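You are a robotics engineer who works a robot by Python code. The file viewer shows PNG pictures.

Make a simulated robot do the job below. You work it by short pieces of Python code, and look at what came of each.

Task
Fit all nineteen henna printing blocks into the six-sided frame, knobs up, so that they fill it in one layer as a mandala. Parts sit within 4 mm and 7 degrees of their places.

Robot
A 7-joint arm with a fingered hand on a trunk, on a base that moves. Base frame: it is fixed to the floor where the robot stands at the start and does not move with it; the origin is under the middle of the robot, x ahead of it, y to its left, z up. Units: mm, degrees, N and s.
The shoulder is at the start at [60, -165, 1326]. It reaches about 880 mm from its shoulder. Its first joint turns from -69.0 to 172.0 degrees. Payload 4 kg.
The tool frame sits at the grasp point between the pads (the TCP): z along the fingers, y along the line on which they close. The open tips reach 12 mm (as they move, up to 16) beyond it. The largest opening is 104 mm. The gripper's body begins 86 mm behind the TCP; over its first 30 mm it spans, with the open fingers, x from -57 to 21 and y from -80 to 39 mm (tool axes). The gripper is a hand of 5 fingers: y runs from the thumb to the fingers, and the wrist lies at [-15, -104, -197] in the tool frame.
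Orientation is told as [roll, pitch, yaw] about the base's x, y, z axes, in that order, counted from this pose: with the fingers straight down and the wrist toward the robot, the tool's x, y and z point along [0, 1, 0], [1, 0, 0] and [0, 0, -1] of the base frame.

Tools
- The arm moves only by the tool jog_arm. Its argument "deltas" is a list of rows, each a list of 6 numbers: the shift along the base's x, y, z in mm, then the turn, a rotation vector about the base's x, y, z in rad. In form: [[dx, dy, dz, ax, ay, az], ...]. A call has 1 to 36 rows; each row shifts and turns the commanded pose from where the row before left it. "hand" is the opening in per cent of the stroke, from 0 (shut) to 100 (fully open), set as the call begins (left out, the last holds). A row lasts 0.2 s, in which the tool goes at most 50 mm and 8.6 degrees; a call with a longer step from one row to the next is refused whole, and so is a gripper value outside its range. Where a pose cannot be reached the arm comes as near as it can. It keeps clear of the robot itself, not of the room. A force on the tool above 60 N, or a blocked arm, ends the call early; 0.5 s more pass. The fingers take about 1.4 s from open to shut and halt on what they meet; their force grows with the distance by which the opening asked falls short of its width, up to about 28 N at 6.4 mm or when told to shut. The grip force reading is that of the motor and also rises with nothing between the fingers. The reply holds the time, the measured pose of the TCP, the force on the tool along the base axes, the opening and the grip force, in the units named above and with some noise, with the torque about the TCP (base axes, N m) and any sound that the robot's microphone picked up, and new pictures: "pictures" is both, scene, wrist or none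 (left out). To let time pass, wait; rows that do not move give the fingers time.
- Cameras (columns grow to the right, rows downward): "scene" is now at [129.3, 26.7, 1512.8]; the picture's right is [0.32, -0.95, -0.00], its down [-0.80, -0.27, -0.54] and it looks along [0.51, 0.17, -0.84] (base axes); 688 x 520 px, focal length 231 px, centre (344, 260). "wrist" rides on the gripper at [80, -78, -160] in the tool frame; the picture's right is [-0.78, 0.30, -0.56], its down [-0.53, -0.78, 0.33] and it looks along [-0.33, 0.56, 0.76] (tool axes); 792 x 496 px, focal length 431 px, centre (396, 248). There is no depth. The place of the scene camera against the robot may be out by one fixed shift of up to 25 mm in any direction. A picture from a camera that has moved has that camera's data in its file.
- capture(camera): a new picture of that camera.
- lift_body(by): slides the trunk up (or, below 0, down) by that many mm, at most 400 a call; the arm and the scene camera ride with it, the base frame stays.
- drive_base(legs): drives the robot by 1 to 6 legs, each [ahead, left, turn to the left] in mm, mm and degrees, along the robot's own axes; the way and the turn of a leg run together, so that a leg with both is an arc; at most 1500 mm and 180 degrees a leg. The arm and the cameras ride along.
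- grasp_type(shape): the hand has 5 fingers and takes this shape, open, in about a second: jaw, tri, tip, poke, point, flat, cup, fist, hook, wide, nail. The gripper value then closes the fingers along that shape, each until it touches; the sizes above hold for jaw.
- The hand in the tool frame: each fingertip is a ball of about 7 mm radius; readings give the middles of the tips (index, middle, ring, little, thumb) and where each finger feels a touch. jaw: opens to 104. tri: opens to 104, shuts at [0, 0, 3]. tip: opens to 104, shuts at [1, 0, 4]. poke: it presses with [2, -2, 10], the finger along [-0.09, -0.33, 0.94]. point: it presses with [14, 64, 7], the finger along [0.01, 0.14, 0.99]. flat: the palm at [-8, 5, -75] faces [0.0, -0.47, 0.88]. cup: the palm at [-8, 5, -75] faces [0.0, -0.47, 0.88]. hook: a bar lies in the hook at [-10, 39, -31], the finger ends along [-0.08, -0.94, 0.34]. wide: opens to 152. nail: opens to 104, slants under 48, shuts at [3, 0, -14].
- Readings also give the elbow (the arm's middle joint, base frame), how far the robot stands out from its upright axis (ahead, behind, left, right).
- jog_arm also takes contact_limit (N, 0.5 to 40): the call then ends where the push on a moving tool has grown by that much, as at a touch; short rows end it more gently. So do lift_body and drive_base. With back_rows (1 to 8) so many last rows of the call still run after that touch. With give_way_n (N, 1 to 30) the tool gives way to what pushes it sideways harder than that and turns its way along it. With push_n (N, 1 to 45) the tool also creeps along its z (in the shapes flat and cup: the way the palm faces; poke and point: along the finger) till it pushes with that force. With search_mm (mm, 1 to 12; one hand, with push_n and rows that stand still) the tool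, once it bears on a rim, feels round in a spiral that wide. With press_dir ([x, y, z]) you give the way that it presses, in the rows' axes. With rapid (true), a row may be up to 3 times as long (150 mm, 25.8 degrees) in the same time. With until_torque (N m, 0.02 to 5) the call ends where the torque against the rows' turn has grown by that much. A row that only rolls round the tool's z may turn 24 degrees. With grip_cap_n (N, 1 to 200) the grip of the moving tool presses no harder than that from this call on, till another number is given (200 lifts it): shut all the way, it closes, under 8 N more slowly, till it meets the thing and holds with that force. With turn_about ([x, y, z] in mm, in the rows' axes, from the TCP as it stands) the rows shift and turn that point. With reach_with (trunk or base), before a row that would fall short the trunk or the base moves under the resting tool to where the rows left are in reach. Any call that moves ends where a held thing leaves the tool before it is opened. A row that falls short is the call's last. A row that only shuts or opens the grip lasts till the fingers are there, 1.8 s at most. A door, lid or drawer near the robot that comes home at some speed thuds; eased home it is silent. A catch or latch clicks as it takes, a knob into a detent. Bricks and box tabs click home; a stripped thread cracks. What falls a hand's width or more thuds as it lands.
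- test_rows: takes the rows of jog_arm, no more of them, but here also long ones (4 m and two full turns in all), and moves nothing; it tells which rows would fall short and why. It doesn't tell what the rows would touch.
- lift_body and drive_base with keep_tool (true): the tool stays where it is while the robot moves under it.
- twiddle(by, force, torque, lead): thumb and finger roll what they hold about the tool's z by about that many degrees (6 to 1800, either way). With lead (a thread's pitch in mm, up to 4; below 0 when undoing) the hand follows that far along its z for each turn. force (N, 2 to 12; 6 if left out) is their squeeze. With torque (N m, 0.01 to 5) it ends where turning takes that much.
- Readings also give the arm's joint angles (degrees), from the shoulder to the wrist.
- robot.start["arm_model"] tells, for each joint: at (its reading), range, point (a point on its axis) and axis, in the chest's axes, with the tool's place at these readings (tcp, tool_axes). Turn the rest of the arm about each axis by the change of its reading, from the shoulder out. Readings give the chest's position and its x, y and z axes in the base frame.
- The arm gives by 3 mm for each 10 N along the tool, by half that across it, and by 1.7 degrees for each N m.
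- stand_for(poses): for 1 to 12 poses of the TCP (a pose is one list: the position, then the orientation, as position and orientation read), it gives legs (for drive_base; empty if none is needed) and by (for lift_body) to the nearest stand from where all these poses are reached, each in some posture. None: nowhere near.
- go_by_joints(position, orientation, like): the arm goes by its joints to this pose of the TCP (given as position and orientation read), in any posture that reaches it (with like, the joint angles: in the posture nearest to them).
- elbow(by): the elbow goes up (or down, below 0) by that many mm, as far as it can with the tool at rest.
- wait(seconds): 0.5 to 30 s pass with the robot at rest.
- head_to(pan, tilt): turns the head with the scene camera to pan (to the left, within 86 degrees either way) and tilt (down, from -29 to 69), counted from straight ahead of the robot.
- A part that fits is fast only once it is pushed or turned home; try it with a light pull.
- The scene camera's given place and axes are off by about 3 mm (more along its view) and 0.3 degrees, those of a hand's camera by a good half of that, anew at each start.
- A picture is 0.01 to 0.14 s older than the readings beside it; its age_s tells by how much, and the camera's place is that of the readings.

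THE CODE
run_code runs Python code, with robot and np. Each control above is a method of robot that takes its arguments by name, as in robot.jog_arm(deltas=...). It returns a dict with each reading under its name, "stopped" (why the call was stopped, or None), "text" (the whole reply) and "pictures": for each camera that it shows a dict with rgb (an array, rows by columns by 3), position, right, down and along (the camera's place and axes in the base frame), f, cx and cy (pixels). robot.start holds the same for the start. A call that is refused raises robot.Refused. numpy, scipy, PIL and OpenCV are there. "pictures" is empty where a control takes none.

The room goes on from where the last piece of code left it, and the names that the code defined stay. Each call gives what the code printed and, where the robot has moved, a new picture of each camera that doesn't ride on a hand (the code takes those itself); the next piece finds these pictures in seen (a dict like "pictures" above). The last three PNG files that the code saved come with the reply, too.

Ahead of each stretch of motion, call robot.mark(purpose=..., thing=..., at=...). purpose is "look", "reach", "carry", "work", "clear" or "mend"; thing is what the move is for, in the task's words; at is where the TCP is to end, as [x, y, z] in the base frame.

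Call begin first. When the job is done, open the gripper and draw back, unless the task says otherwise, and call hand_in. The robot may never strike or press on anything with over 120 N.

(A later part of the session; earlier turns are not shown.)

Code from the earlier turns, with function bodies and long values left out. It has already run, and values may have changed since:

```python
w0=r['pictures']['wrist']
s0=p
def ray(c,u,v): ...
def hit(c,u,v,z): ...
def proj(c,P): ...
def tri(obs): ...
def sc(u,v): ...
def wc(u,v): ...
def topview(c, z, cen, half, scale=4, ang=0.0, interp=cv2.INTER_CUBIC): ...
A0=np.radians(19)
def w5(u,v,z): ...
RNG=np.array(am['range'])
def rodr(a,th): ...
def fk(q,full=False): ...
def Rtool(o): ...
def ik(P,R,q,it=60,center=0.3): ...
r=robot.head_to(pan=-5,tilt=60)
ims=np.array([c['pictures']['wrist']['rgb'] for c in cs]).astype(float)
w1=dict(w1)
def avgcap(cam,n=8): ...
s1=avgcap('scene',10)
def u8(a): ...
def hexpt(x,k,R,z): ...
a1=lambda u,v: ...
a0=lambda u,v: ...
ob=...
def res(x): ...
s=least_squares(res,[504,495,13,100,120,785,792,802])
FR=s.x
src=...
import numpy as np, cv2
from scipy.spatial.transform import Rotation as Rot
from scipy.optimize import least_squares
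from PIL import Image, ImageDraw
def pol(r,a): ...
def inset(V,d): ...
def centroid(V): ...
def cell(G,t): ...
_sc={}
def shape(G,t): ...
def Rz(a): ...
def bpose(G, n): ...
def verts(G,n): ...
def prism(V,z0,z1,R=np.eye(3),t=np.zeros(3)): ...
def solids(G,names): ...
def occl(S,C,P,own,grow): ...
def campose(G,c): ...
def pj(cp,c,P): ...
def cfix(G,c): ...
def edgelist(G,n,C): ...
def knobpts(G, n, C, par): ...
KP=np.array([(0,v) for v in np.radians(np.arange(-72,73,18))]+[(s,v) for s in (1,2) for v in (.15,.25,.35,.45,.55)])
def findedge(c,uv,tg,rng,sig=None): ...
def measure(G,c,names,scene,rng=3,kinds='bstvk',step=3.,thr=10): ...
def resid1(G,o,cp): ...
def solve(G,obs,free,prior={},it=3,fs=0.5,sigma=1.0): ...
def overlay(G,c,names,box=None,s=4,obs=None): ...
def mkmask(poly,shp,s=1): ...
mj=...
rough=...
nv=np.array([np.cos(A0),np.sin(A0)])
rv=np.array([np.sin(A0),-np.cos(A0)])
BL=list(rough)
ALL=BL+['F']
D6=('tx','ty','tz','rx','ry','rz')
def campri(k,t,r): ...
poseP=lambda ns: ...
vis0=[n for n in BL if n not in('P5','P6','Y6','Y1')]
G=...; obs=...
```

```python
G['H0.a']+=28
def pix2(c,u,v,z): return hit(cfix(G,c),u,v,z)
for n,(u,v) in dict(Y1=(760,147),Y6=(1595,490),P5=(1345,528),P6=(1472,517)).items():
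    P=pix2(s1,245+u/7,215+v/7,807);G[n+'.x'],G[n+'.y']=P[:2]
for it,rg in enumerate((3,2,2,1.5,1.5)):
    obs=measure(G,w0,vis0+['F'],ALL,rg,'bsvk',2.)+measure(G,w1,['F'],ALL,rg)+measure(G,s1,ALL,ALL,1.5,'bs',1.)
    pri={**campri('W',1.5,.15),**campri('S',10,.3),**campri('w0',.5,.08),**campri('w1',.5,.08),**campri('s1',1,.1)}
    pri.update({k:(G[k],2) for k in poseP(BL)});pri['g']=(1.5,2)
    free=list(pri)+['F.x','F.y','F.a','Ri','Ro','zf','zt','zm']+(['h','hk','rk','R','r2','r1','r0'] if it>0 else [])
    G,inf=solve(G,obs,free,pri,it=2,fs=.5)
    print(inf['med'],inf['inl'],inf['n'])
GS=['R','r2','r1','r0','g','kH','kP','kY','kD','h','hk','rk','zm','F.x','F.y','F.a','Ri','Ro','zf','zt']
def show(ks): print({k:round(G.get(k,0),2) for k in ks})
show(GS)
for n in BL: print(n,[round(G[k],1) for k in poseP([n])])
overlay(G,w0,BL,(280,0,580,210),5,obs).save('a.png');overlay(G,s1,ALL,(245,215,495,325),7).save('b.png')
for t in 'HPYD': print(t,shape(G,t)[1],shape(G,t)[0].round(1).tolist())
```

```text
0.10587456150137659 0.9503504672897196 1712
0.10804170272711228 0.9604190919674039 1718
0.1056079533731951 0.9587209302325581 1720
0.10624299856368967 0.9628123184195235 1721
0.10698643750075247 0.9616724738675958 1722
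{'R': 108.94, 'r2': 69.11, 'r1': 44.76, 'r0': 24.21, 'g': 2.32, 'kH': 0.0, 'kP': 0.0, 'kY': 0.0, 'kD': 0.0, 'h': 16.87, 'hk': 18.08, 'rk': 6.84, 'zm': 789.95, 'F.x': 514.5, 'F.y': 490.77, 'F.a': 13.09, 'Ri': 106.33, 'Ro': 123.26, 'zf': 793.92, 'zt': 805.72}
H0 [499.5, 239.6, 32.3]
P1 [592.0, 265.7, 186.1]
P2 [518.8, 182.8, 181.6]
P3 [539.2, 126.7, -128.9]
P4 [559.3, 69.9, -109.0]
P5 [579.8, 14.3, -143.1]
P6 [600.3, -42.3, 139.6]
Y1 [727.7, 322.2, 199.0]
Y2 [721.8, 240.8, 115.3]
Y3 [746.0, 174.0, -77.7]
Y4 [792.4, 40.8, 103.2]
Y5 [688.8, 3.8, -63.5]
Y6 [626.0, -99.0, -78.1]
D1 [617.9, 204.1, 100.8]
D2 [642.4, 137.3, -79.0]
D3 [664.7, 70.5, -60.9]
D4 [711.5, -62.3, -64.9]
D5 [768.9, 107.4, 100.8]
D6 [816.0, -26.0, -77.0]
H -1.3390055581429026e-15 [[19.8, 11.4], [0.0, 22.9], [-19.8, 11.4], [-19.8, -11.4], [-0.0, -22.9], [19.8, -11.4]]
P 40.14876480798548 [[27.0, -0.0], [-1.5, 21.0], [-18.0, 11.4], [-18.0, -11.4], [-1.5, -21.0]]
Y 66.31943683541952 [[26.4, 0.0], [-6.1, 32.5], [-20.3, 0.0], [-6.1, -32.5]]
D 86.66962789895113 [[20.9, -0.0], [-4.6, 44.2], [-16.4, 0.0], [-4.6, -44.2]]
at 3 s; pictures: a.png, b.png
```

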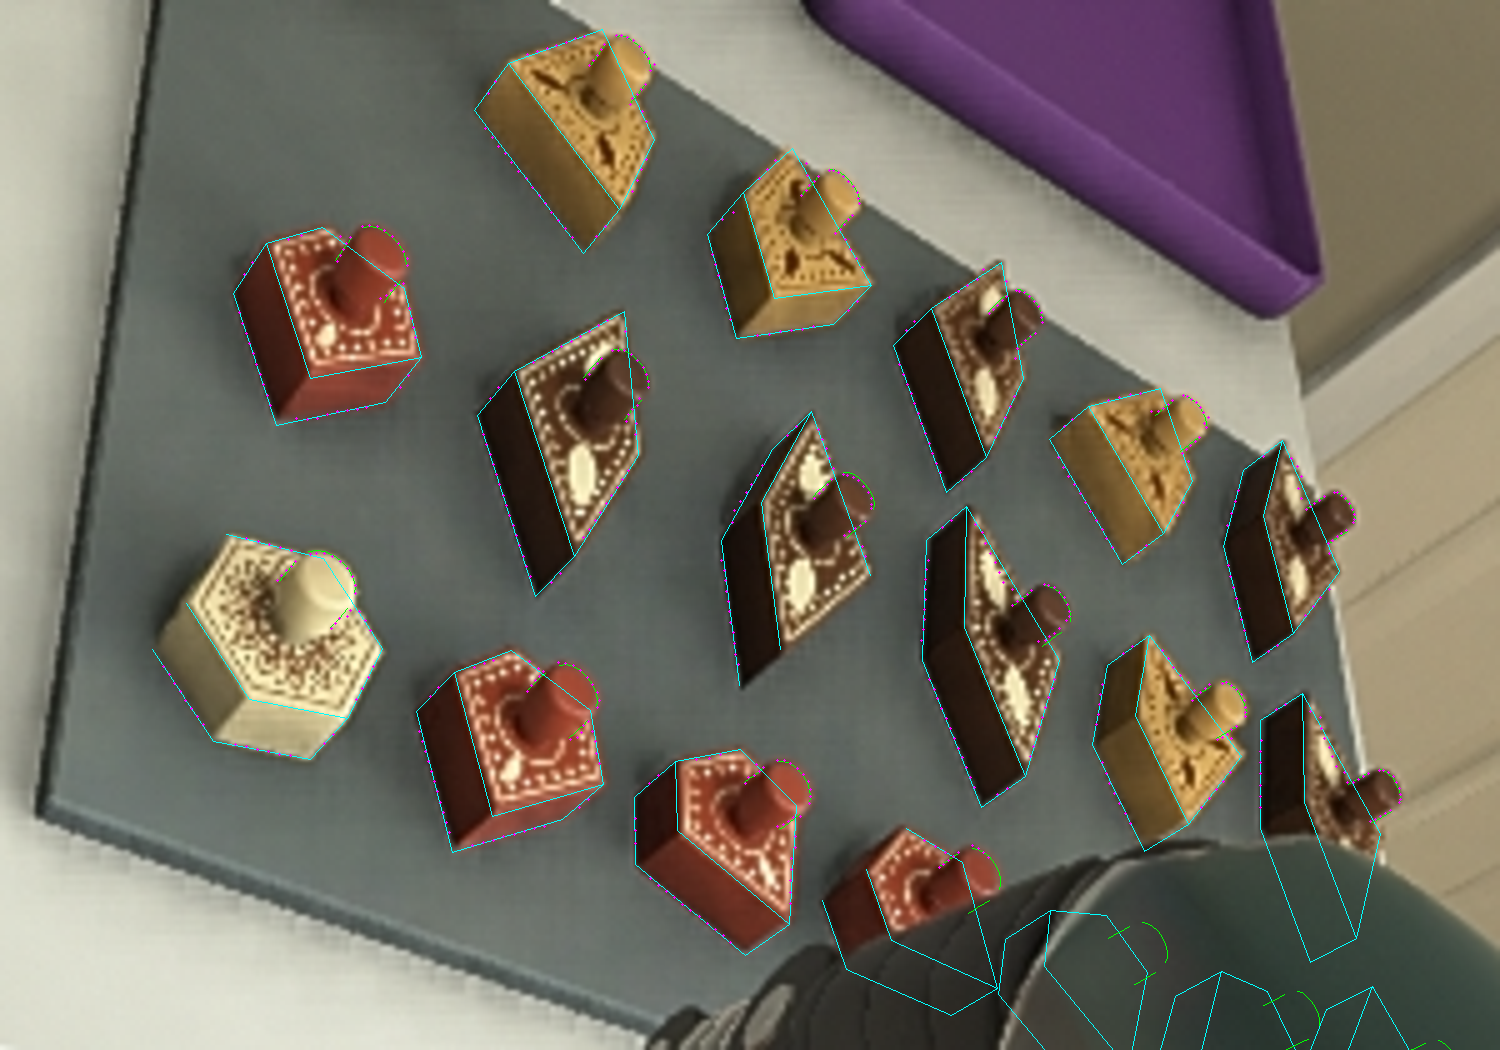

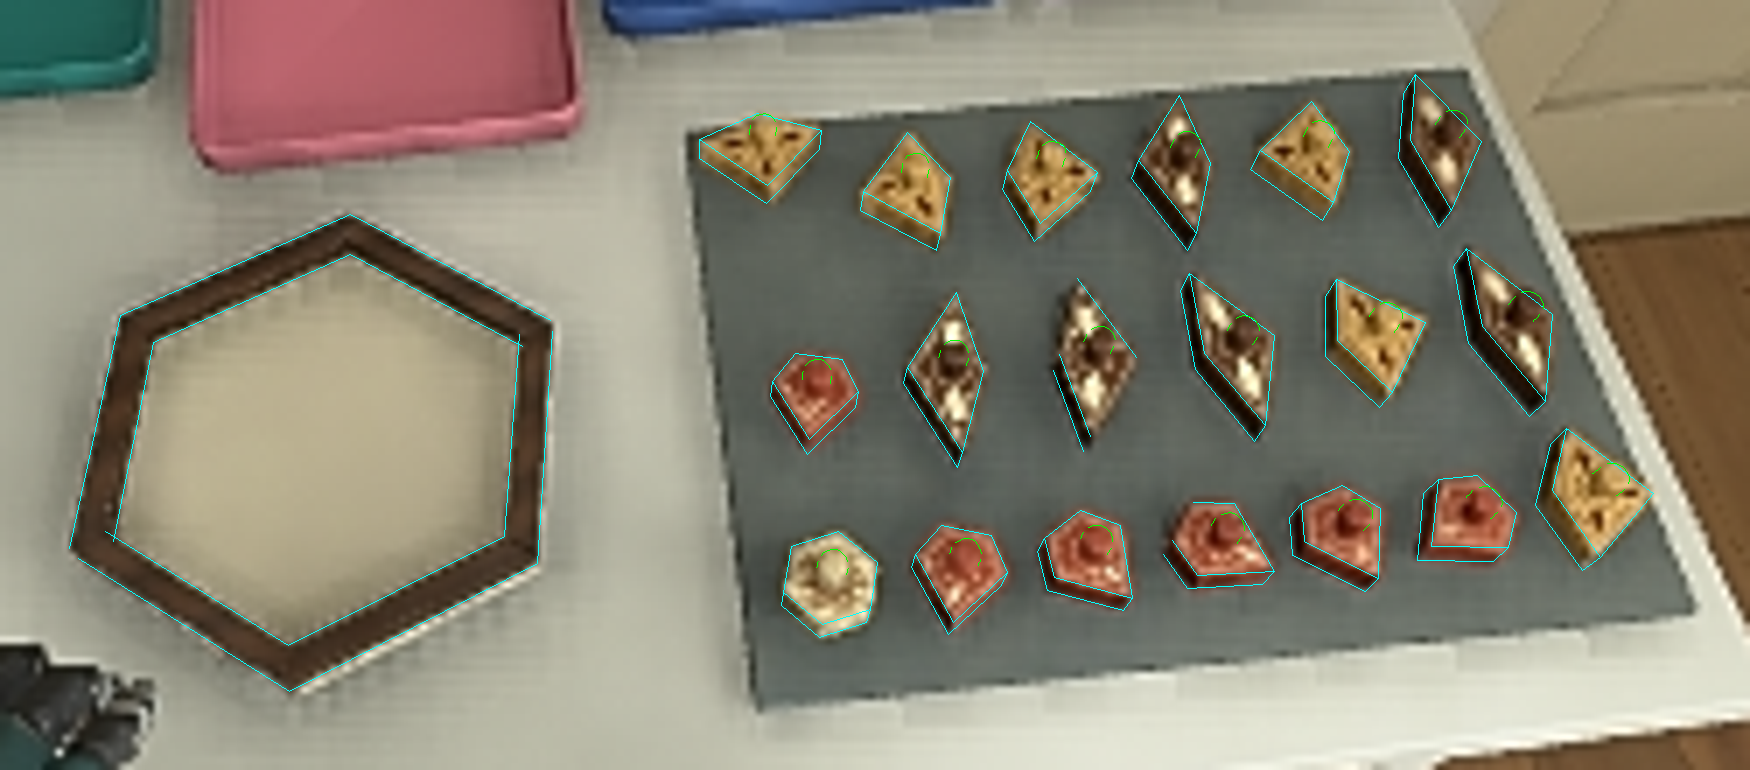

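```python
LOG=[];PICS={}
last=r
def cur(): return np.array(last['position']),Rtool(last['orientation'])
def rows_from(Ps,Rs):
    return [list(map(float,np.r_[Ps[i+1]-Ps[i],Rot.from_matrix(Rs[i+1]@Rs[i].T).as_rotvec()])) for i in range(len(Ps)-1)]
def sstep(x): x=np.clip(x,0,1);return x*x*(3-2*x)
def flight(P0,R0,P1,R1,up=0.,down=0.,zc=None,vmax=46.,wmax=8.0,rfrac=(0.0,1.0)):
    """smooth path: straight up by `up`, arc over height zc, straight down by `down`"""
    P0=np.array(P0,float);P1=np.array(P1,float);s=np.linspace(0,1,400)
    A=P0+[0,0,up];B=P1+[0,0,down]
    zc=max(A[2],B[2]) if zc is None else zc
    c1=np.r_[A[:2],A[2]+(zc-A[2])*1.6] if up>0 else A+(B-A)*.3
    c2=np.r_[B[:2],B[2]+(zc-B[2])*1.6]
    bz=((1-s)**3)[:,None]*A+(3*s*(1-s)**2)[:,None]*c1+(3*s*s*(1-s))[:,None]*c2+(s**3)[:,None]*B
    l=np.linspace(0,1,30)[:,None]
    path=np.vstack([P0+(A-P0)*l,bz,B+(P1-B)*l])
    hd=np.linalg.norm(path[:,:2]-P0[:2],axis=1)/max(1e-6,np.linalg.norm(P1[:2]-P0[:2]))
    fr=np.r_[np.zeros(30),0.5*s+0.5*np.clip(hd[30:-30],0,1),np.ones(30)]
    rv=Rot.from_matrix(R1@R0.T).as_rotvec();ang=np.degrees(np.linalg.norm(rv))
    ds=np.linalg.norm(np.diff(path,axis=0),axis=1);L=np.r_[0,np.cumsum(ds)]
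    mid=(L[1:]+L[:-1])/2
    v=np.minimum(vmax,np.minimum(np.sqrt(2*14*mid+25),np.sqrt(2*12*(L[-1]-mid)+9)))
    T=np.r_[0,np.cumsum(np.maximum(ds/v,np.abs(np.diff(fr))*ang/wmax)+1e-9)]
    n=int(np.ceil(T[-1]));tt=np.linspace(0,T[-1],n+1)
    Ps=np.c_[[np.interp(tt,T,path[:,i]) for i in range(3)]].T;f=np.interp(tt,T,fr)
    return rows_from(Ps,[Rot.from_rotvec(rv*x).as_matrix()@R0 for x in f]),Ps
def jog(rows,**kw):
    global last
    r=robot.jog_arm(deltas=rows,**kw);last=r;LOG.append(r)
    print(' t',r['time'],'pos',r['position'],'ori',r['orientation'],'F',r['ft_force'],'gap',r['finger_gap'],'grip',r['gripper_force'],'q',r['joint angles'],'STOP:' +str(r['stopped']) if r['stopped'] else '')
    return r
def snap(i,n=6):
    c=avgcap('wrist',n);c['kind']='W';c['id']=i;c['tcp']=cur();c['gap']=last['finger_gap'];PICS[i]=c;return c
P1=np.array([G['D1.x'],G['D1.y'],862.]);R1=Rtool([0,0,50])
rows,Ps=flight(*cur(),P1,R1,0,5,zc=900)
print(Ps.round());print(robot.test_rows(deltas=rows)['text'])
```

```text
[[264. 465. 981.]
 [273. 459. 978.]
 [291. 445. 973.]
 [319. 425. 966.]
 [353. 399. 958.]
 [387. 374. 951.]
 [421. 349. 944.]
 [456. 324. 937.]
 [490. 299. 929.]
 [524. 274. 920.]
 [557. 249. 910.]
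 [588. 226. 898.]
 [609. 211. 884.]
 [618. 204. 870.]
 [618. 204. 862.]]
every row is in reach
fingertips at the last pose, as now bent (base frame): [[650.0, 252.0, 859.0], [664.0, 241.0, 858.0], [677.0, 231.0, 862.0], [687.0, 219.0, 881.0], [580.0, 158.0, 860.0]]
at 3 s; pictures: scene
```

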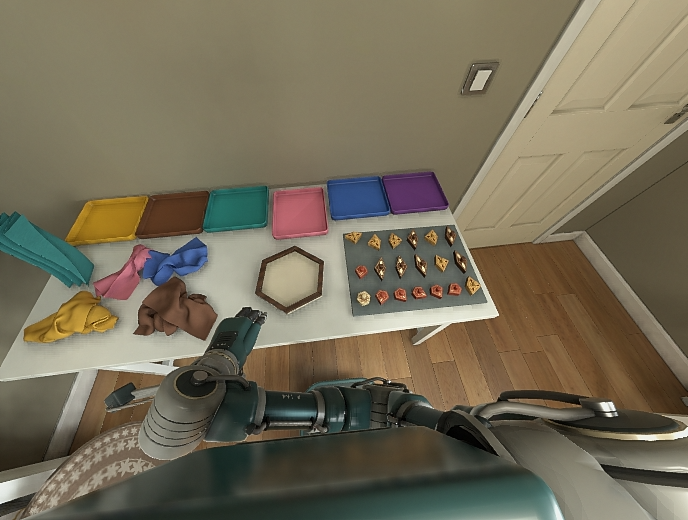

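```python
from scipy.optimize import linear_sum_assignment
CH=np.array(last['chest position']);CA=np.array(last['chest axes']).T
def slot(G,t,k,dr=0.):
    a=G['F.a']+60*k+(30 if t=='Y' else 0);rr=shape(G,t)[1]+dr
    return np.array([G['F.x'],G['F.y']])+pol(rr,a),a
YS=np.arange(-70,171,10)
def margins(xy,z=830):
    P=CA.T@(np.r_[xy,z]-CH);out={}
    qc,e,_=ik(P,CA.T@Rtool([0,0,30]),[30,30,-30,80,0,-30,0])
    for sg in (1,-1):
        q=qc
        for y in range(30,171 if sg>0 else -71,10*sg):
            q,e,pts=ik(P,CA.T@Rtool([0,0,y]),q,22)
            out[y]=min((q-RNG[:,0]).min(),(RNG[:,1]-q).min()) if e<2 else -20
    return np.array([out[y] for y in YS])
MB={n:margins([G[n+'.x'],G[n+'.y']]) for n in BL}
MS={(t,k):margins(slot(G,t,k)[0]) for t in 'DYP' for k in range(6)}
wrap=lambda a:(a+180)%360-180
def best(n,k,da=None):
    t=n[0];d0=wrap(slot(G,t,k)[1]-G[n+'.a']);bb=(1e9,)
    for d in (d0,d0+360,d0-360):
      for y in np.arange(-60,120,5):
        y2=y+d
        if not -60<=y2<=160: continue
        m1=np.interp(y,YS,MB[n]);m2=np.interp(y2,YS,MS[t,k])
        c=max(0,30-m1)**2*8+max(0,30-m2)**2*8+(y-25)**2*.5+(y2-55)**2*.5+d*d*.2
        if c<bb[0]: bb=(c,y,y2,m1,m2)
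    return bb
PLAN={}
for t in 'DYP':
    ns=[n for n in BL if n[0]==t];Cm=np.array([[best(n,k)[0] for k in range(6)] for n in ns])
    for i,k in zip(*linear_sum_assignment(Cm)):
        b=best(ns[i],k);PLAN[ns[i]]=(int(k),float(b[1]));print(ns[i],'slot',k,round(slot(G,t,k)[1]),np.round(b))
```

```text
D1 slot 2 133 [374.  30.  62.  43.  26.]
D2 slot 3 193 [5852.  105.   17.   46.   23.]
D3 slot 0 13 [1585.    5.   79.   47.   30.]
D4 slot 5 313 [102.  30.  48.  71.  41.]
D5 slot 1 73 [2180.   70.   42.   44.   19.]
D6 slot 4 253 [1316.   40.   10.   33.   29.]
Y1 slot 3 223 [129.  30.  54.  42.  40.]
Y2 slot 2 163 [537.  15.  63.  47.  33.]
Y3 slot 5 343 [977.  10.  71.  52.  38.]
Y4 slot 1 103 [597.  50.  50.  45.  24.]
Y5 slot 0 43 [3852.  -20.   87.   51.   27.]
Y6 slot 4 283 [208.  40.  41.  54.  39.]
P1 slot 3 193 [144.  35.  42.  43.  32.]
P2 slot 2 133 [2525.   80.   31.   39.   24.]
P3 slot 5 313 [2076.    0.   82.   27.   41.]
P4 slot 0 13 [5101.  -20.  102.   30.   31.]
P5 slot 4 253 [275.  20.  56.  37.  40.]
P6 slot 1 73 [4081.   90.   24.   48.   21.]
at 3 s; pictures: none, as the robot has not moved
```

```python
P1=np.array([G['D1.x'],G['D1.y'],860.]);R1=Rtool([0,0,30])
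robot.mark(purpose='reach',thing='dark kite printing block',at=[G['D1.x'],G['D1.y'],821])
last=robot.grasp_type(shape='tip');print(last['fingertips'],last['position'])
rows,Ps=flight(*cur(),P1,R1,0,5,zc=900)
r=jog(rows,hand=30);print(r['text'])
c=snap('a_D1')
Image.fromarray(u8(c['rgb'])).resize((1584,992),Image.BICUBIC).save('a.png')
overlay(G,c,ALL,None,2).save('b.png')
```

```text
[[-0.4, 57.5, 3.7], [-8.8, -3.1, -46.0], [-24.5, -7.2, -52.1], [-36.9, -9.7, -56.7], [0.5, -59.7, 1.2]] [264.2, 464.8, 980.7]
 t 8.2 pos [617.6, 204.2, 860.2] ori [0.1, -0.1, 29.7] F [0.0, 0.7, -0.6] gap 31.3 grip 0.0 q [13.1, 42.3, -37.4, 105.8, 22.0, -56.6, 33.0] 
time: 8.2
position: [617.6, 204.2, 860.2]
orientation: [0.1, -0.1, 29.7]
ft_force: [0.0, 0.7, -0.6]
ft_torque: [-0.02, 0.03, -0.02]
finger_gap: 31.3
gripper_force: 0.0
shape: tip
fingertips: [[0.3, 21.9, 3.9], [-9.0, -3.6, -47.3], [-24.5, -6.9, -55.2], [-36.5, -8.3, -61.5], [-0.4, -24.0, 3.5]]
joint angles: [13.1, 42.3, -37.4, 105.8, 22.0, -56.6, 33.0]
elbow: [342.5, -119.6, 1077.7]
joints allow a turn about the tool's z of: [130.0, -200.0]
trunk travel left (down, up): [-821.0, 89.0]
robot x, y, heading: [93.1, 202.4, 18.6]
stands out: [542.0, 240.0, 240.0, 469.0]
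chest position: [98.3, 199.7, 1326.2]
chest axes: [[0.9472, 0.3206, -0.0016], [-0.3206, 0.9472, 0.0027], [0.0024, -0.0021, 1.0]]
head pan, tilt: [-4.9, 60.0]
at 8 s; pictures: scene, a.png, b.png
```

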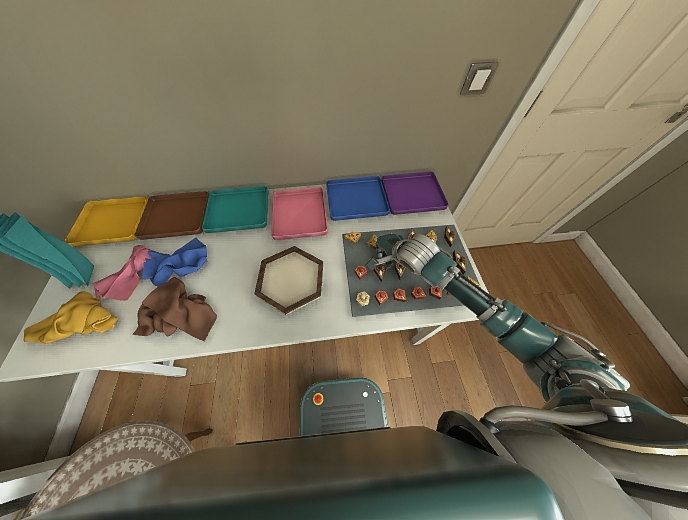

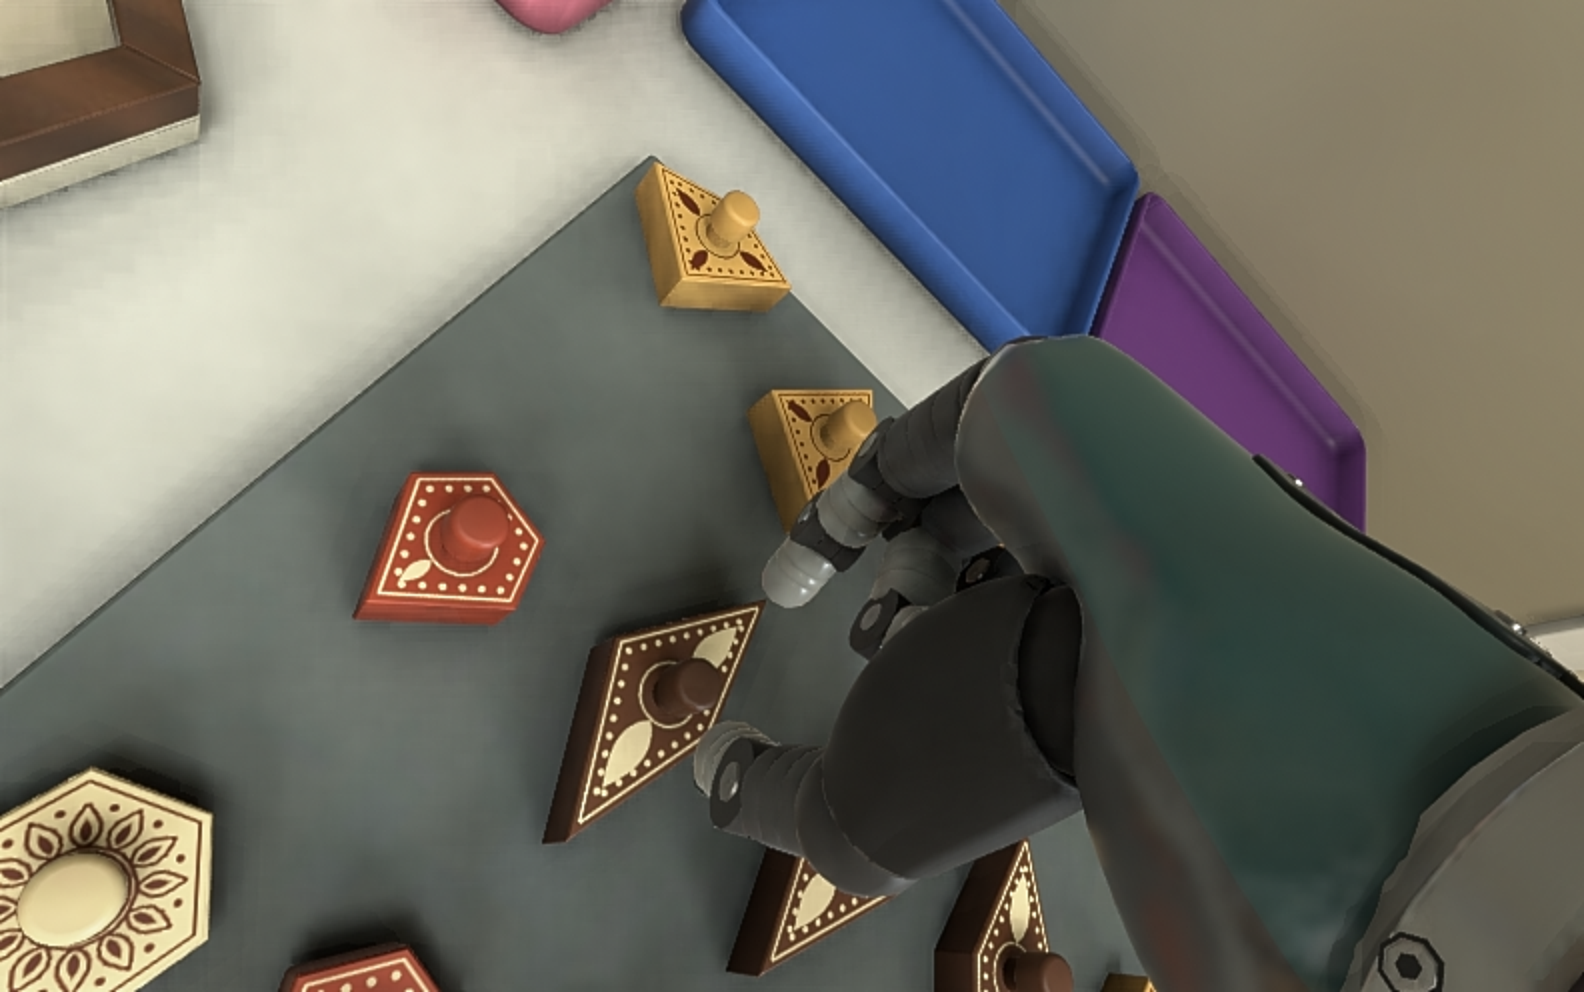

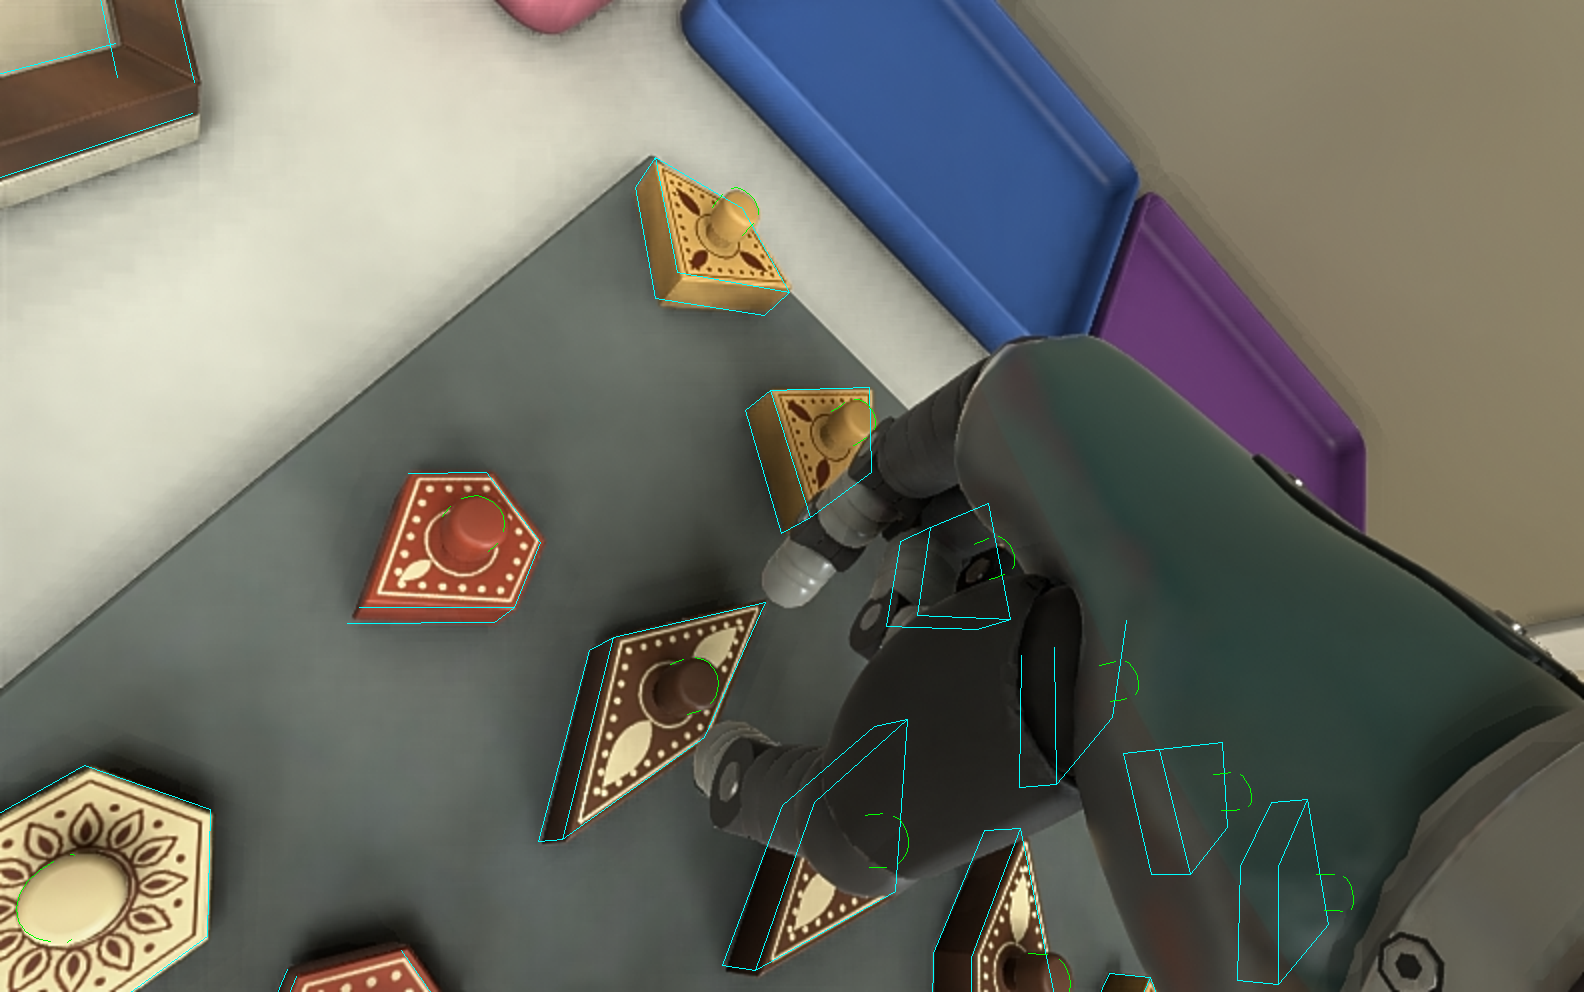

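```python
src2=r'''
_verts0=verts
_lc={}
def linepoly(G,t):
    V,_=shape(G,t);key=(V.tobytes(),G['l'+t])
    if key not in _lc:
        if len(_lc)>2000:_lc.clear()
        _lc[key]=inset(V,G['l'+t])
    return _lc[key]
def lverts(G,n):
    V=linepoly(G,n[0]);R,t=bpose(G,n);return np.c_[V,np.full(len(V),G['h'])]@R.T+t
def findridge(c,uv,tg,rng,sgn):
    nr=np.c_[tg[:,1],-tg[:,0]];ss=np.arange(-rng-1.5,rng+1.51,0.25);pr=0
    if 'lum' not in c: c['lum']=(c['rgb']@np.array([.25,.55,.2],np.float32)).astype(np.float32)
    for a in (-1.5,-.75,0,.75,1.5):
        Q=uv[:,None]+nr[:,None]*ss[None,:,None]+a*tg[:,None]-0.5
        pr=pr+cv2.remap(c['lum'],Q[...,0].astype(np.float32),Q[...,1].astype(np.float32),cv2.INTER_CUBIC,borderMode=cv2.BORDER_REPLICATE)*sgn/5
    m=(pr[:,4:-6]+pr[:,5:-5]+pr[:,6:-4])/3;g=m-(pr[:,:-10]+pr[:,10:])/2;g2=m-np.maximum(pr[:,:-10],pr[:,10:]);s2=ss[5:-5]
    pk=np.zeros_like(g,bool);pk[:,1:-1]=(g[:,1:-1]>=g[:,:-2])&(g[:,1:-1]>g[:,2:])
    sc=np.maximum(g2,0)*pk*np.exp(-.5*(s2/rng)**2);i=np.clip(sc.argmax(1),1,g.shape[1]-2);r=np.arange(len(uv))
    a,b,d=g[r,i-1],g[r,i],g[r,i+1];off=np.clip(.5*(a-d)/np.minimum(a-2*b+d,-1e-6),-1,1)
    return uv+nr*(s2[i]+.25*off)[:,None],g2[r,i]*(sc.max(1)>0)
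def measure_l(G,c,names,scene,rng=2,step=3.,maxd=400):
    cp=campose(G,c);C=cp[1];S=solids(G,scene);H,Wd=c['rgb'].shape[:2];out=[]
    for n in names:
        if n=='F': continue
        W=lverts(G,n);dep=((W-C)@cp[0][:,2])
        if dep.min()<30 or dep.mean()>maxd: continue
        U=pj(cp,c,W);I=[];J=[];T=[]
        for i in range(len(W)):
            j=(i+1)%len(W);ln=np.linalg.norm(U[j]-U[i]);m=int((ln-7)/step)
            if m<1 or ln>3000: continue
            I+=[i]*m;J+=[j]*m;T+=list((3.5+(np.arange(m)+.5)*(ln-7)/m)/ln)
        if not I: continue
        I,J,T=map(np.array,(I,J,T));P=W[I]+(W[J]-W[I])*T[:,None];uv=pj(cp,c,P);tg=U[J]-U[I];tg/=np.linalg.norm(tg,axis=1)[:,None]
        ok=(uv[:,0]>4)&(uv[:,0]<Wd-4)&(uv[:,1]>4)&(uv[:,1]<H-4)
        if c.get('mask') is not None: ok&=~c['mask'][np.clip(uv[:,1].astype(int),0,H-1),np.clip(uv[:,0].astype(int),0,Wd-1)]
        if ok.any(): ok[ok]=~occl(S,C,P[ok]+[0,0,.6],(n,0,0.),1.2)
        if ok.any():
            q,gm=findridge(c,uv[ok],tg[ok],rng,1 if n[0] in 'DP' else -1);g=gm>8
            if g.any(): out.append(dict(c=c,n=n,L=1,I=I[ok][g],J=J[ok][g],T=T[ok][g],q=q[g],w=1.5*np.minimum(1,gm[g]/25)))
    return out
def resid1(G,o,cp):
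    if 'par' in o: P,Tn=knobpts(G,o['n'],cp[1],o['par'])
    else:
        W=lverts(G,o['n']) if 'L' in o else verts(G,o['n']);Tn=W[o['J']]-W[o['I']];P=W[o['I']]+Tn*o['T'][:,None];Tn=Tn/np.linalg.norm(Tn,axis=1)[:,None]
    uv=pj(cp,o['c'],P);tg=pj(cp,o['c'],P+Tn*.5)-uv;tg/=np.linalg.norm(tg,axis=1)[:,None];d=o['q']-uv
    return d[:,0]*tg[:,1]-d[:,1]*tg[:,0]
'''
open('vis.py','a').write(src2);exec(src2)
HM=[(754,575),(785,525),(815,482),(868,412),(905,400),(995,338),(1100,326),(1584,675),(1584,992),(1165,992),(1075,825),(915,895),(875,905),(790,865),(700,830),(686,760),(715,712),(780,730),(815,735),(850,668),(838,630),(868,565),(800,618),(765,610)]
c['mask']=mkmask(HM,(496,792),2)
G.update(lH=2.2,lP=2.2,lY=2.2,lD=2.2)
ca=c
near=['D1','P1','Y1','Y2','H0','D2','D3','P2']
for it,rg in enumerate((4,3,2,1.5,1.5)):
    obs=measure(G,w0,vis0+['F'],ALL,1.5,'bsvk',2.)+measure(G,w1,['F'],ALL,1.5)+measure(G,s1,ALL,ALL,1.5,'bs',1.)+measure(G,ca,near+['F'],ALL,rg,'bsvk')+measure_l(G,ca,near,ALL,rg)
    pri={**campri('W',1.5,.15),**campri('S',10,.3),**campri('w0',.5,.08),**campri('w1',.5,.08),**campri('s1',1,.1),**campri('a_D1',.5,.08),'W.f':(0,.3),'W.k1':(0,.5)}
    pri.update({k:(G[k],2) for k in poseP(BL)});pri['g']=(1.5,2)
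    free=list(pri)+['F.x','F.y','F.a','Ri','Ro','zf','zt','zm']+(['h','hk','rk','R','r2','r1','r0','lH','lP','lY','lD','kP','kD','kY'] if it>0 else [])
    G,inf=solve(G,obs,free,pri,it=2,fs=1. if it<2 else .4)
    print(inf['med'],inf['inl'],inf['n'])
show(GS+['lH','lP','lY','lD']+['W.'+s for s in D6+('f','k1')]+['a_D1.'+s for s in D6]+poseP(['D1']))
overlay(G,ca,ALL,(160,220,400,440),6,obs).save('a.png')
Image.fromarray(u8(ca['rgb'])).crop((160,220,400,440)).resize((1440,1320),Image.BICUBIC).save('b.png')
```

```text
0.17055258043916588 0.8519078201737816 2647
0.14632130875802118 0.8961872404681012 2649
0.12066002087771563 0.8988163421153111 2619
0.11406450808340277 0.9176201372997712 2622
0.11221321097853752 0.9250095165588124 2627
{'R': 106.16, 'r2': 66.18, 'r1': 44.03, 'r0': 23.72, 'g': 2.04, 'kH': 0.0, 'kP': 0.04, 'kY': -0.23, 'kD': -0.25, 'h': 18.31, 'hk': 16.98, 'rk': 7.0, 'zm': 789.31, 'F.x': 515.53, 'F.y': 491.21, 'F.a': 13.1, 'Ri': 106.47, 'Ro': 123.59, 'zf': 793.1, 'zt': 804.78, 'lH': 2.18, 'lP': 1.65, 'lY': 1.61, 'lD': 1.47, 'W.tx': -0.59, 'W.ty': -0.27, 'W.tz': -0.55, 'W.rx': 0.04, 'W.ry': 0.09, 'W.rz': 0.03, 'W.f': 0.12, 'W.k1': 0.04, 'a_D1.tx': -0.13, 'a_D1.ty': 0.03, 'a_D1.tz': -0.09, 'a_D1.rx': -0.01, 'a_D1.ry': -0.01, 'a_D1.rz': 0.03, 'D1.x': 618.44, 'D1.y': 203.75, 'D1.a': 101.58}
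at 8 s; pictures: a.png, b.png
```

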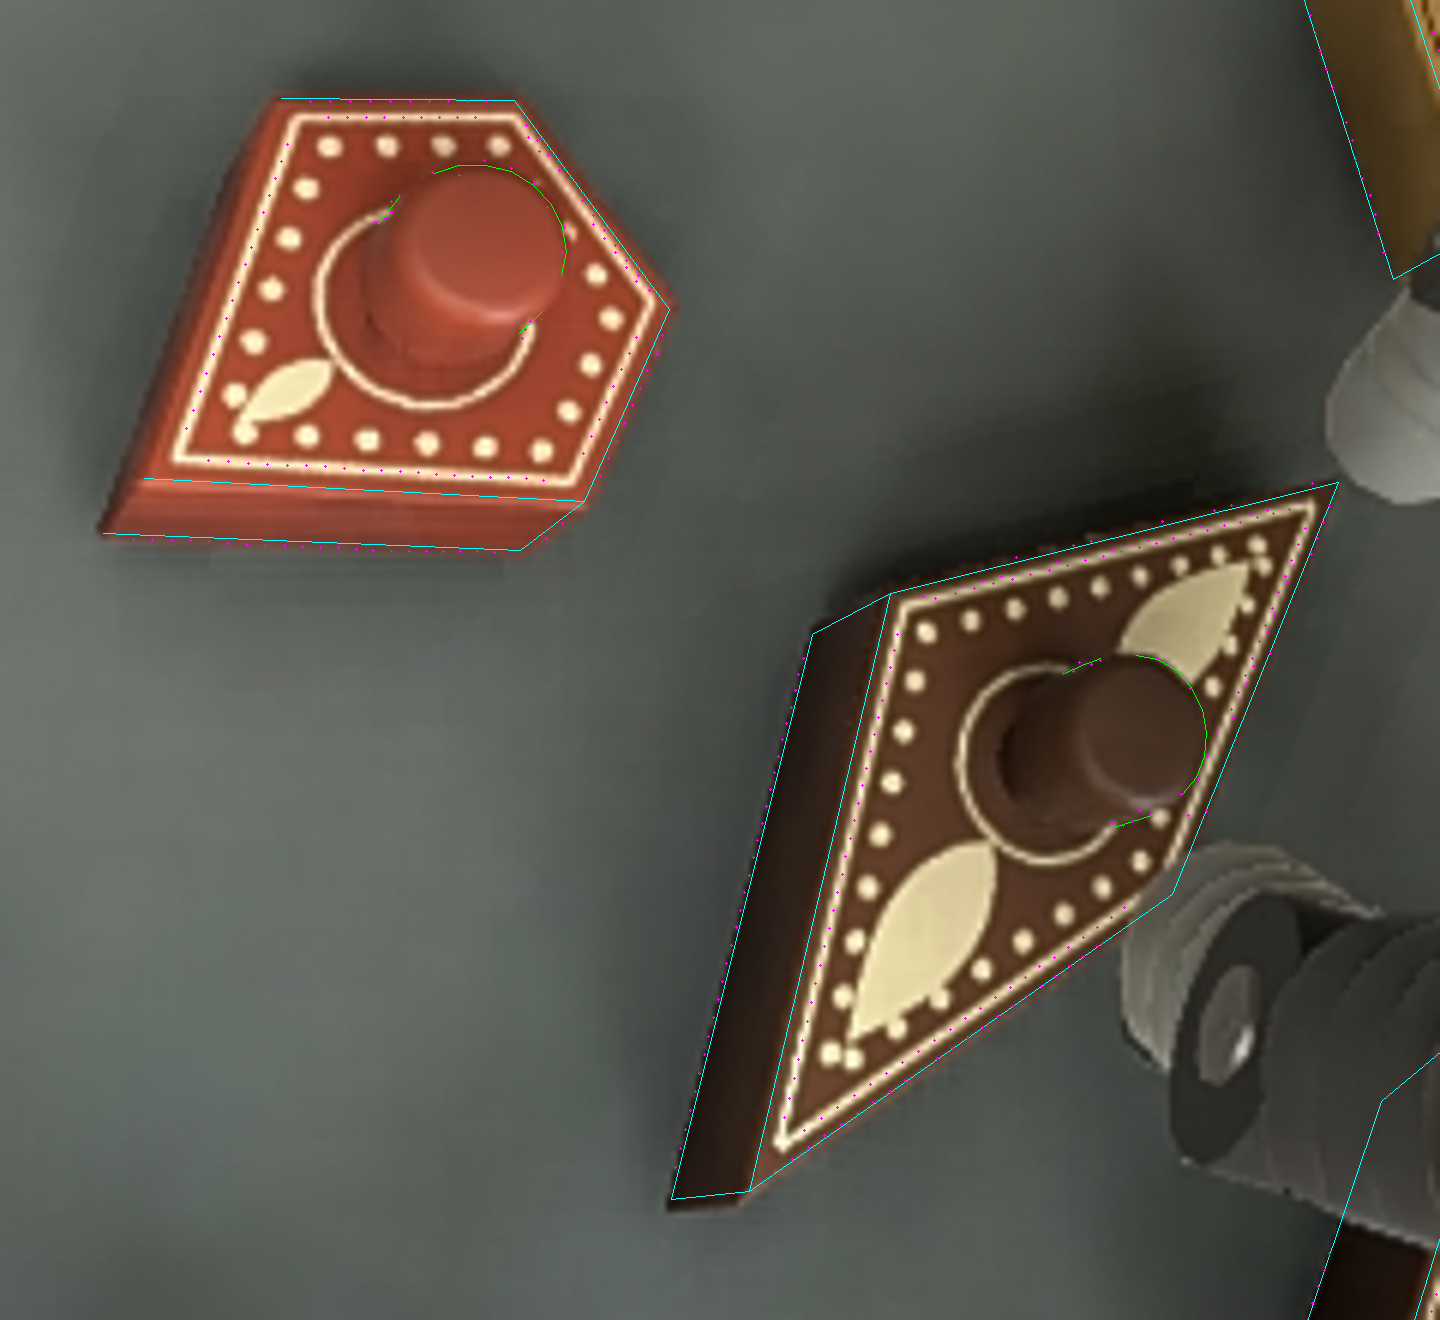

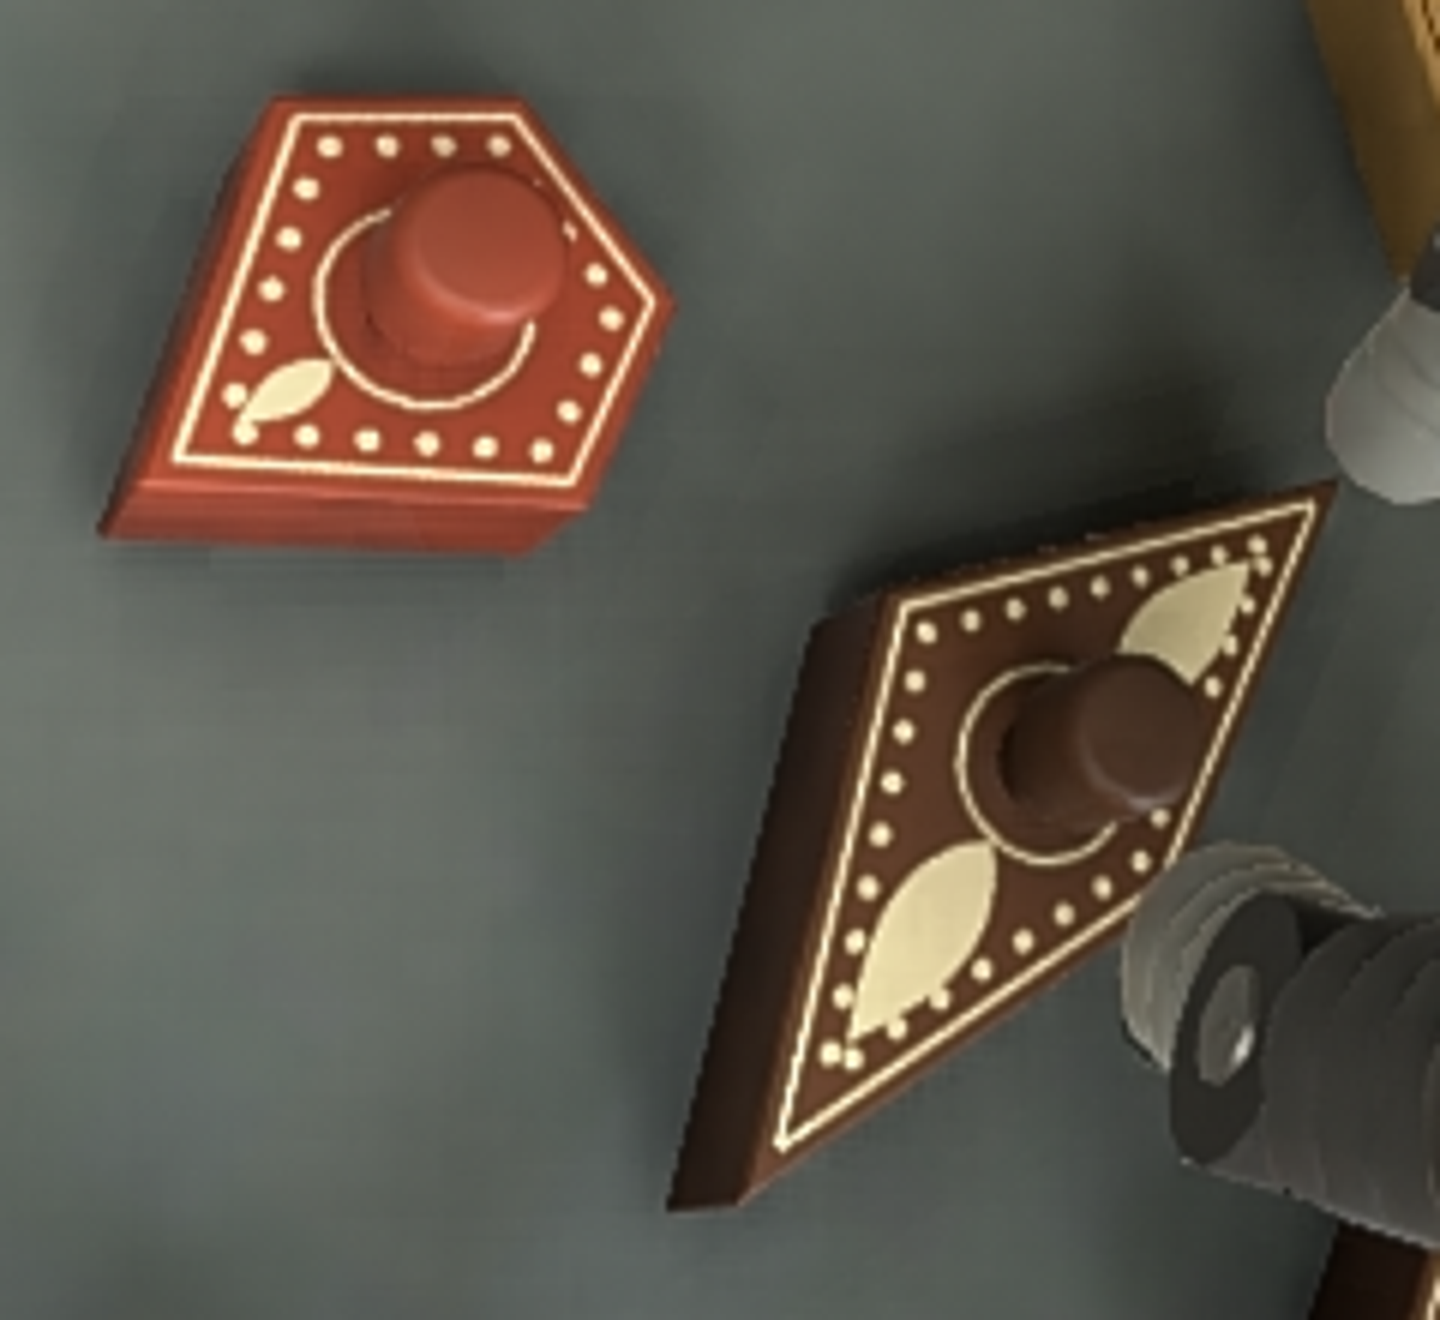

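```python
exec('''
def linepoly(G,t):
    V,_=shape(G,t);key=(V.tobytes(),G['l'])
    if key not in _lc:
        if len(_lc)>2000:_lc.clear()
        _lc[key]=inset(V,G['l'])
    return _lc[key]
''')
G['l']=2.1;G.update(kP=0,kY=0,kD=0);G['g']=1.3
s1['wt']=.25;w0['wt']=.6
for it,rg in enumerate((2,2,1.5,1.5)):
    obs=measure(G,w0,vis0+['F'],ALL,1.5,'bvk',2.)+measure(G,w1,['F'],ALL,1.5)+measure(G,s1,ALL,ALL,1.5,'bs',1.)+measure(G,ca,near+['F'],ALL,rg,'bvk')+measure_l(G,ca,near,ALL,rg)
    if it>1: obs+=measure(G,ca,['P1','D1','H0'],ALL,1.,'s')
    pri={**campri('W',1.5,.15),**campri('S',10,.3),**campri('w0',.5,.08),**campri('w1',.5,.08),**campri('s1',1,.1),**campri('a_D1',.5,.08),'W.f':(0,.3),'W.k1':(0,.5)}
    pri.update({k:(G[k],2) for k in poseP(BL)});pri['g']=(1.5,2)
    free=list(pri)+['F.x','F.y','F.a','Ri','Ro','zf','zt','zm','h','hk','rk','R','r2','r1','r0','l']
    G,inf=solve(G,obs,free,pri,it=2,fs=.4)
    print(inf['med'],inf['inl'],inf['n'])
    show(GS+['l'])
show(['W.'+s for s in D6+('f','k1')]+['a_D1.'+s for s in D6]+poseP(['D1']))
overlay(G,ca,ALL,(160,220,400,440),6,obs).save('a.png')
for t in 'HPYD': print(t,shape(G,t)[1],shape(G,t)[0].round(1).tolist())
P,R=ca['tcp'];print(R.T@(ca['position']-P))
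```

```text
0.09322100968199584 0.9673433362753752 2266
{'R': 107.37, 'r2': 66.68, 'r1': 44.35, 'r0': 23.23, 'g': 1.44, 'kH': 0.0, 'kP': 0, 'kY': 0, 'kD': 0, 'h': 17.61, 'hk': 17.05, 'rk': 7.09, 'zm': 789.89, 'F.x': 515.48, 'F.y': 491.37, 'F.a': 13.09, 'Ri': 106.47, 'Ro': 123.71, 'zf': 793.4, 'zt': 804.9, 'l': 2.03}
0.0914212834893344 0.9701230228471002 2276
{'R': 107.61, 'r2': 66.83, 'r1': 44.46, 'r0': 23.27, 'g': 1.48, 'kH': 0.0, 'kP': 0, 'kY': 0, 'kD': 0, 'h': 17.57, 'hk': 17.08, 'rk': 7.11, 'zm': 789.82, 'F.x': 515.49, 'F.y': 491.42, 'F.a': 13.09, 'Ri': 106.48, 'Ro': 123.72, 'zf': 793.39, 'zt': 804.89, 'l': 2.05}
0.09875936858171973 0.9564502875924404 2434
{'R': 108.01, 'r2': 67.07, 'r1': 44.62, 'r0': 23.39, 'g': 1.54, 'kH': 0.0, 'kP': 0, 'kY': 0, 'kD': 0, 'h': 17.48, 'hk': 17.13, 'rk': 7.09, 'zm': 789.92, 'F.x': 515.53, 'F.y': 491.44, 'F.a': 13.09, 'Ri': 106.49, 'Ro': 123.72, 'zf': 793.41, 'zt': 804.92, 'l': 2.1}
0.09948096989225014 0.9585215605749486 2435
{'R': 108.03, 'r2': 67.08, 'r1': 44.62, 'r0': 23.4, 'g': 1.54, 'kH': 0.0, 'kP': 0, 'kY': 0, 'kD': 0, 'h': 17.48, 'hk': 17.12, 'rk': 7.09, 'zm': 789.92, 'F.x': 515.57, 'F.y': 491.45, 'F.a': 13.09, 'Ri': 106.49, 'Ro': 123.72, 'zf': 793.41, 'zt': 804.92, 'l': 2.1}
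{'W.tx': -0.49, 'W.ty': -0.33, 'W.tz': -0.41, 'W.rx': 0.05, 'W.ry': 0.07, 'W.rz': 0.05, 'W.f': 0.02, 'W.k1': 0.07, 'a_D1.tx': -0.14, 'a_D1.ty': 0.03, 'a_D1.tz': -0.05, 'a_D1.rx': 0.01, 'a_D1.ry': 0.01, 'a_D1.rz': -0.0, 'D1.x': 618.48, 'D1.y': 203.99, 'D1.a': 101.63}
H 0.0 [[19.5, 11.3], [0.0, 22.5], [-19.5, 11.3], [-19.5, -11.3], [-0.0, -22.5], [19.5, -11.3]]
P 39.26244316793412 [[26.6, 0.0], [-0.7, 21.4], [-18.2, 11.3], [-18.2, -11.3], [-0.7, -21.4]]
Y 65.42425303735052 [[27.0, 0.0], [-7.0, 32.2], [-20.0, 0.0], [-7.0, -32.2]]
D 85.42224482948336 [[21.7, 0.0], [-4.2, 44.8], [-17.5, 0.0], [-4.2, -44.8]]
[  78.94386384  -77.68779072 -160.39829655]
at 8 s; pictures: a.png
```

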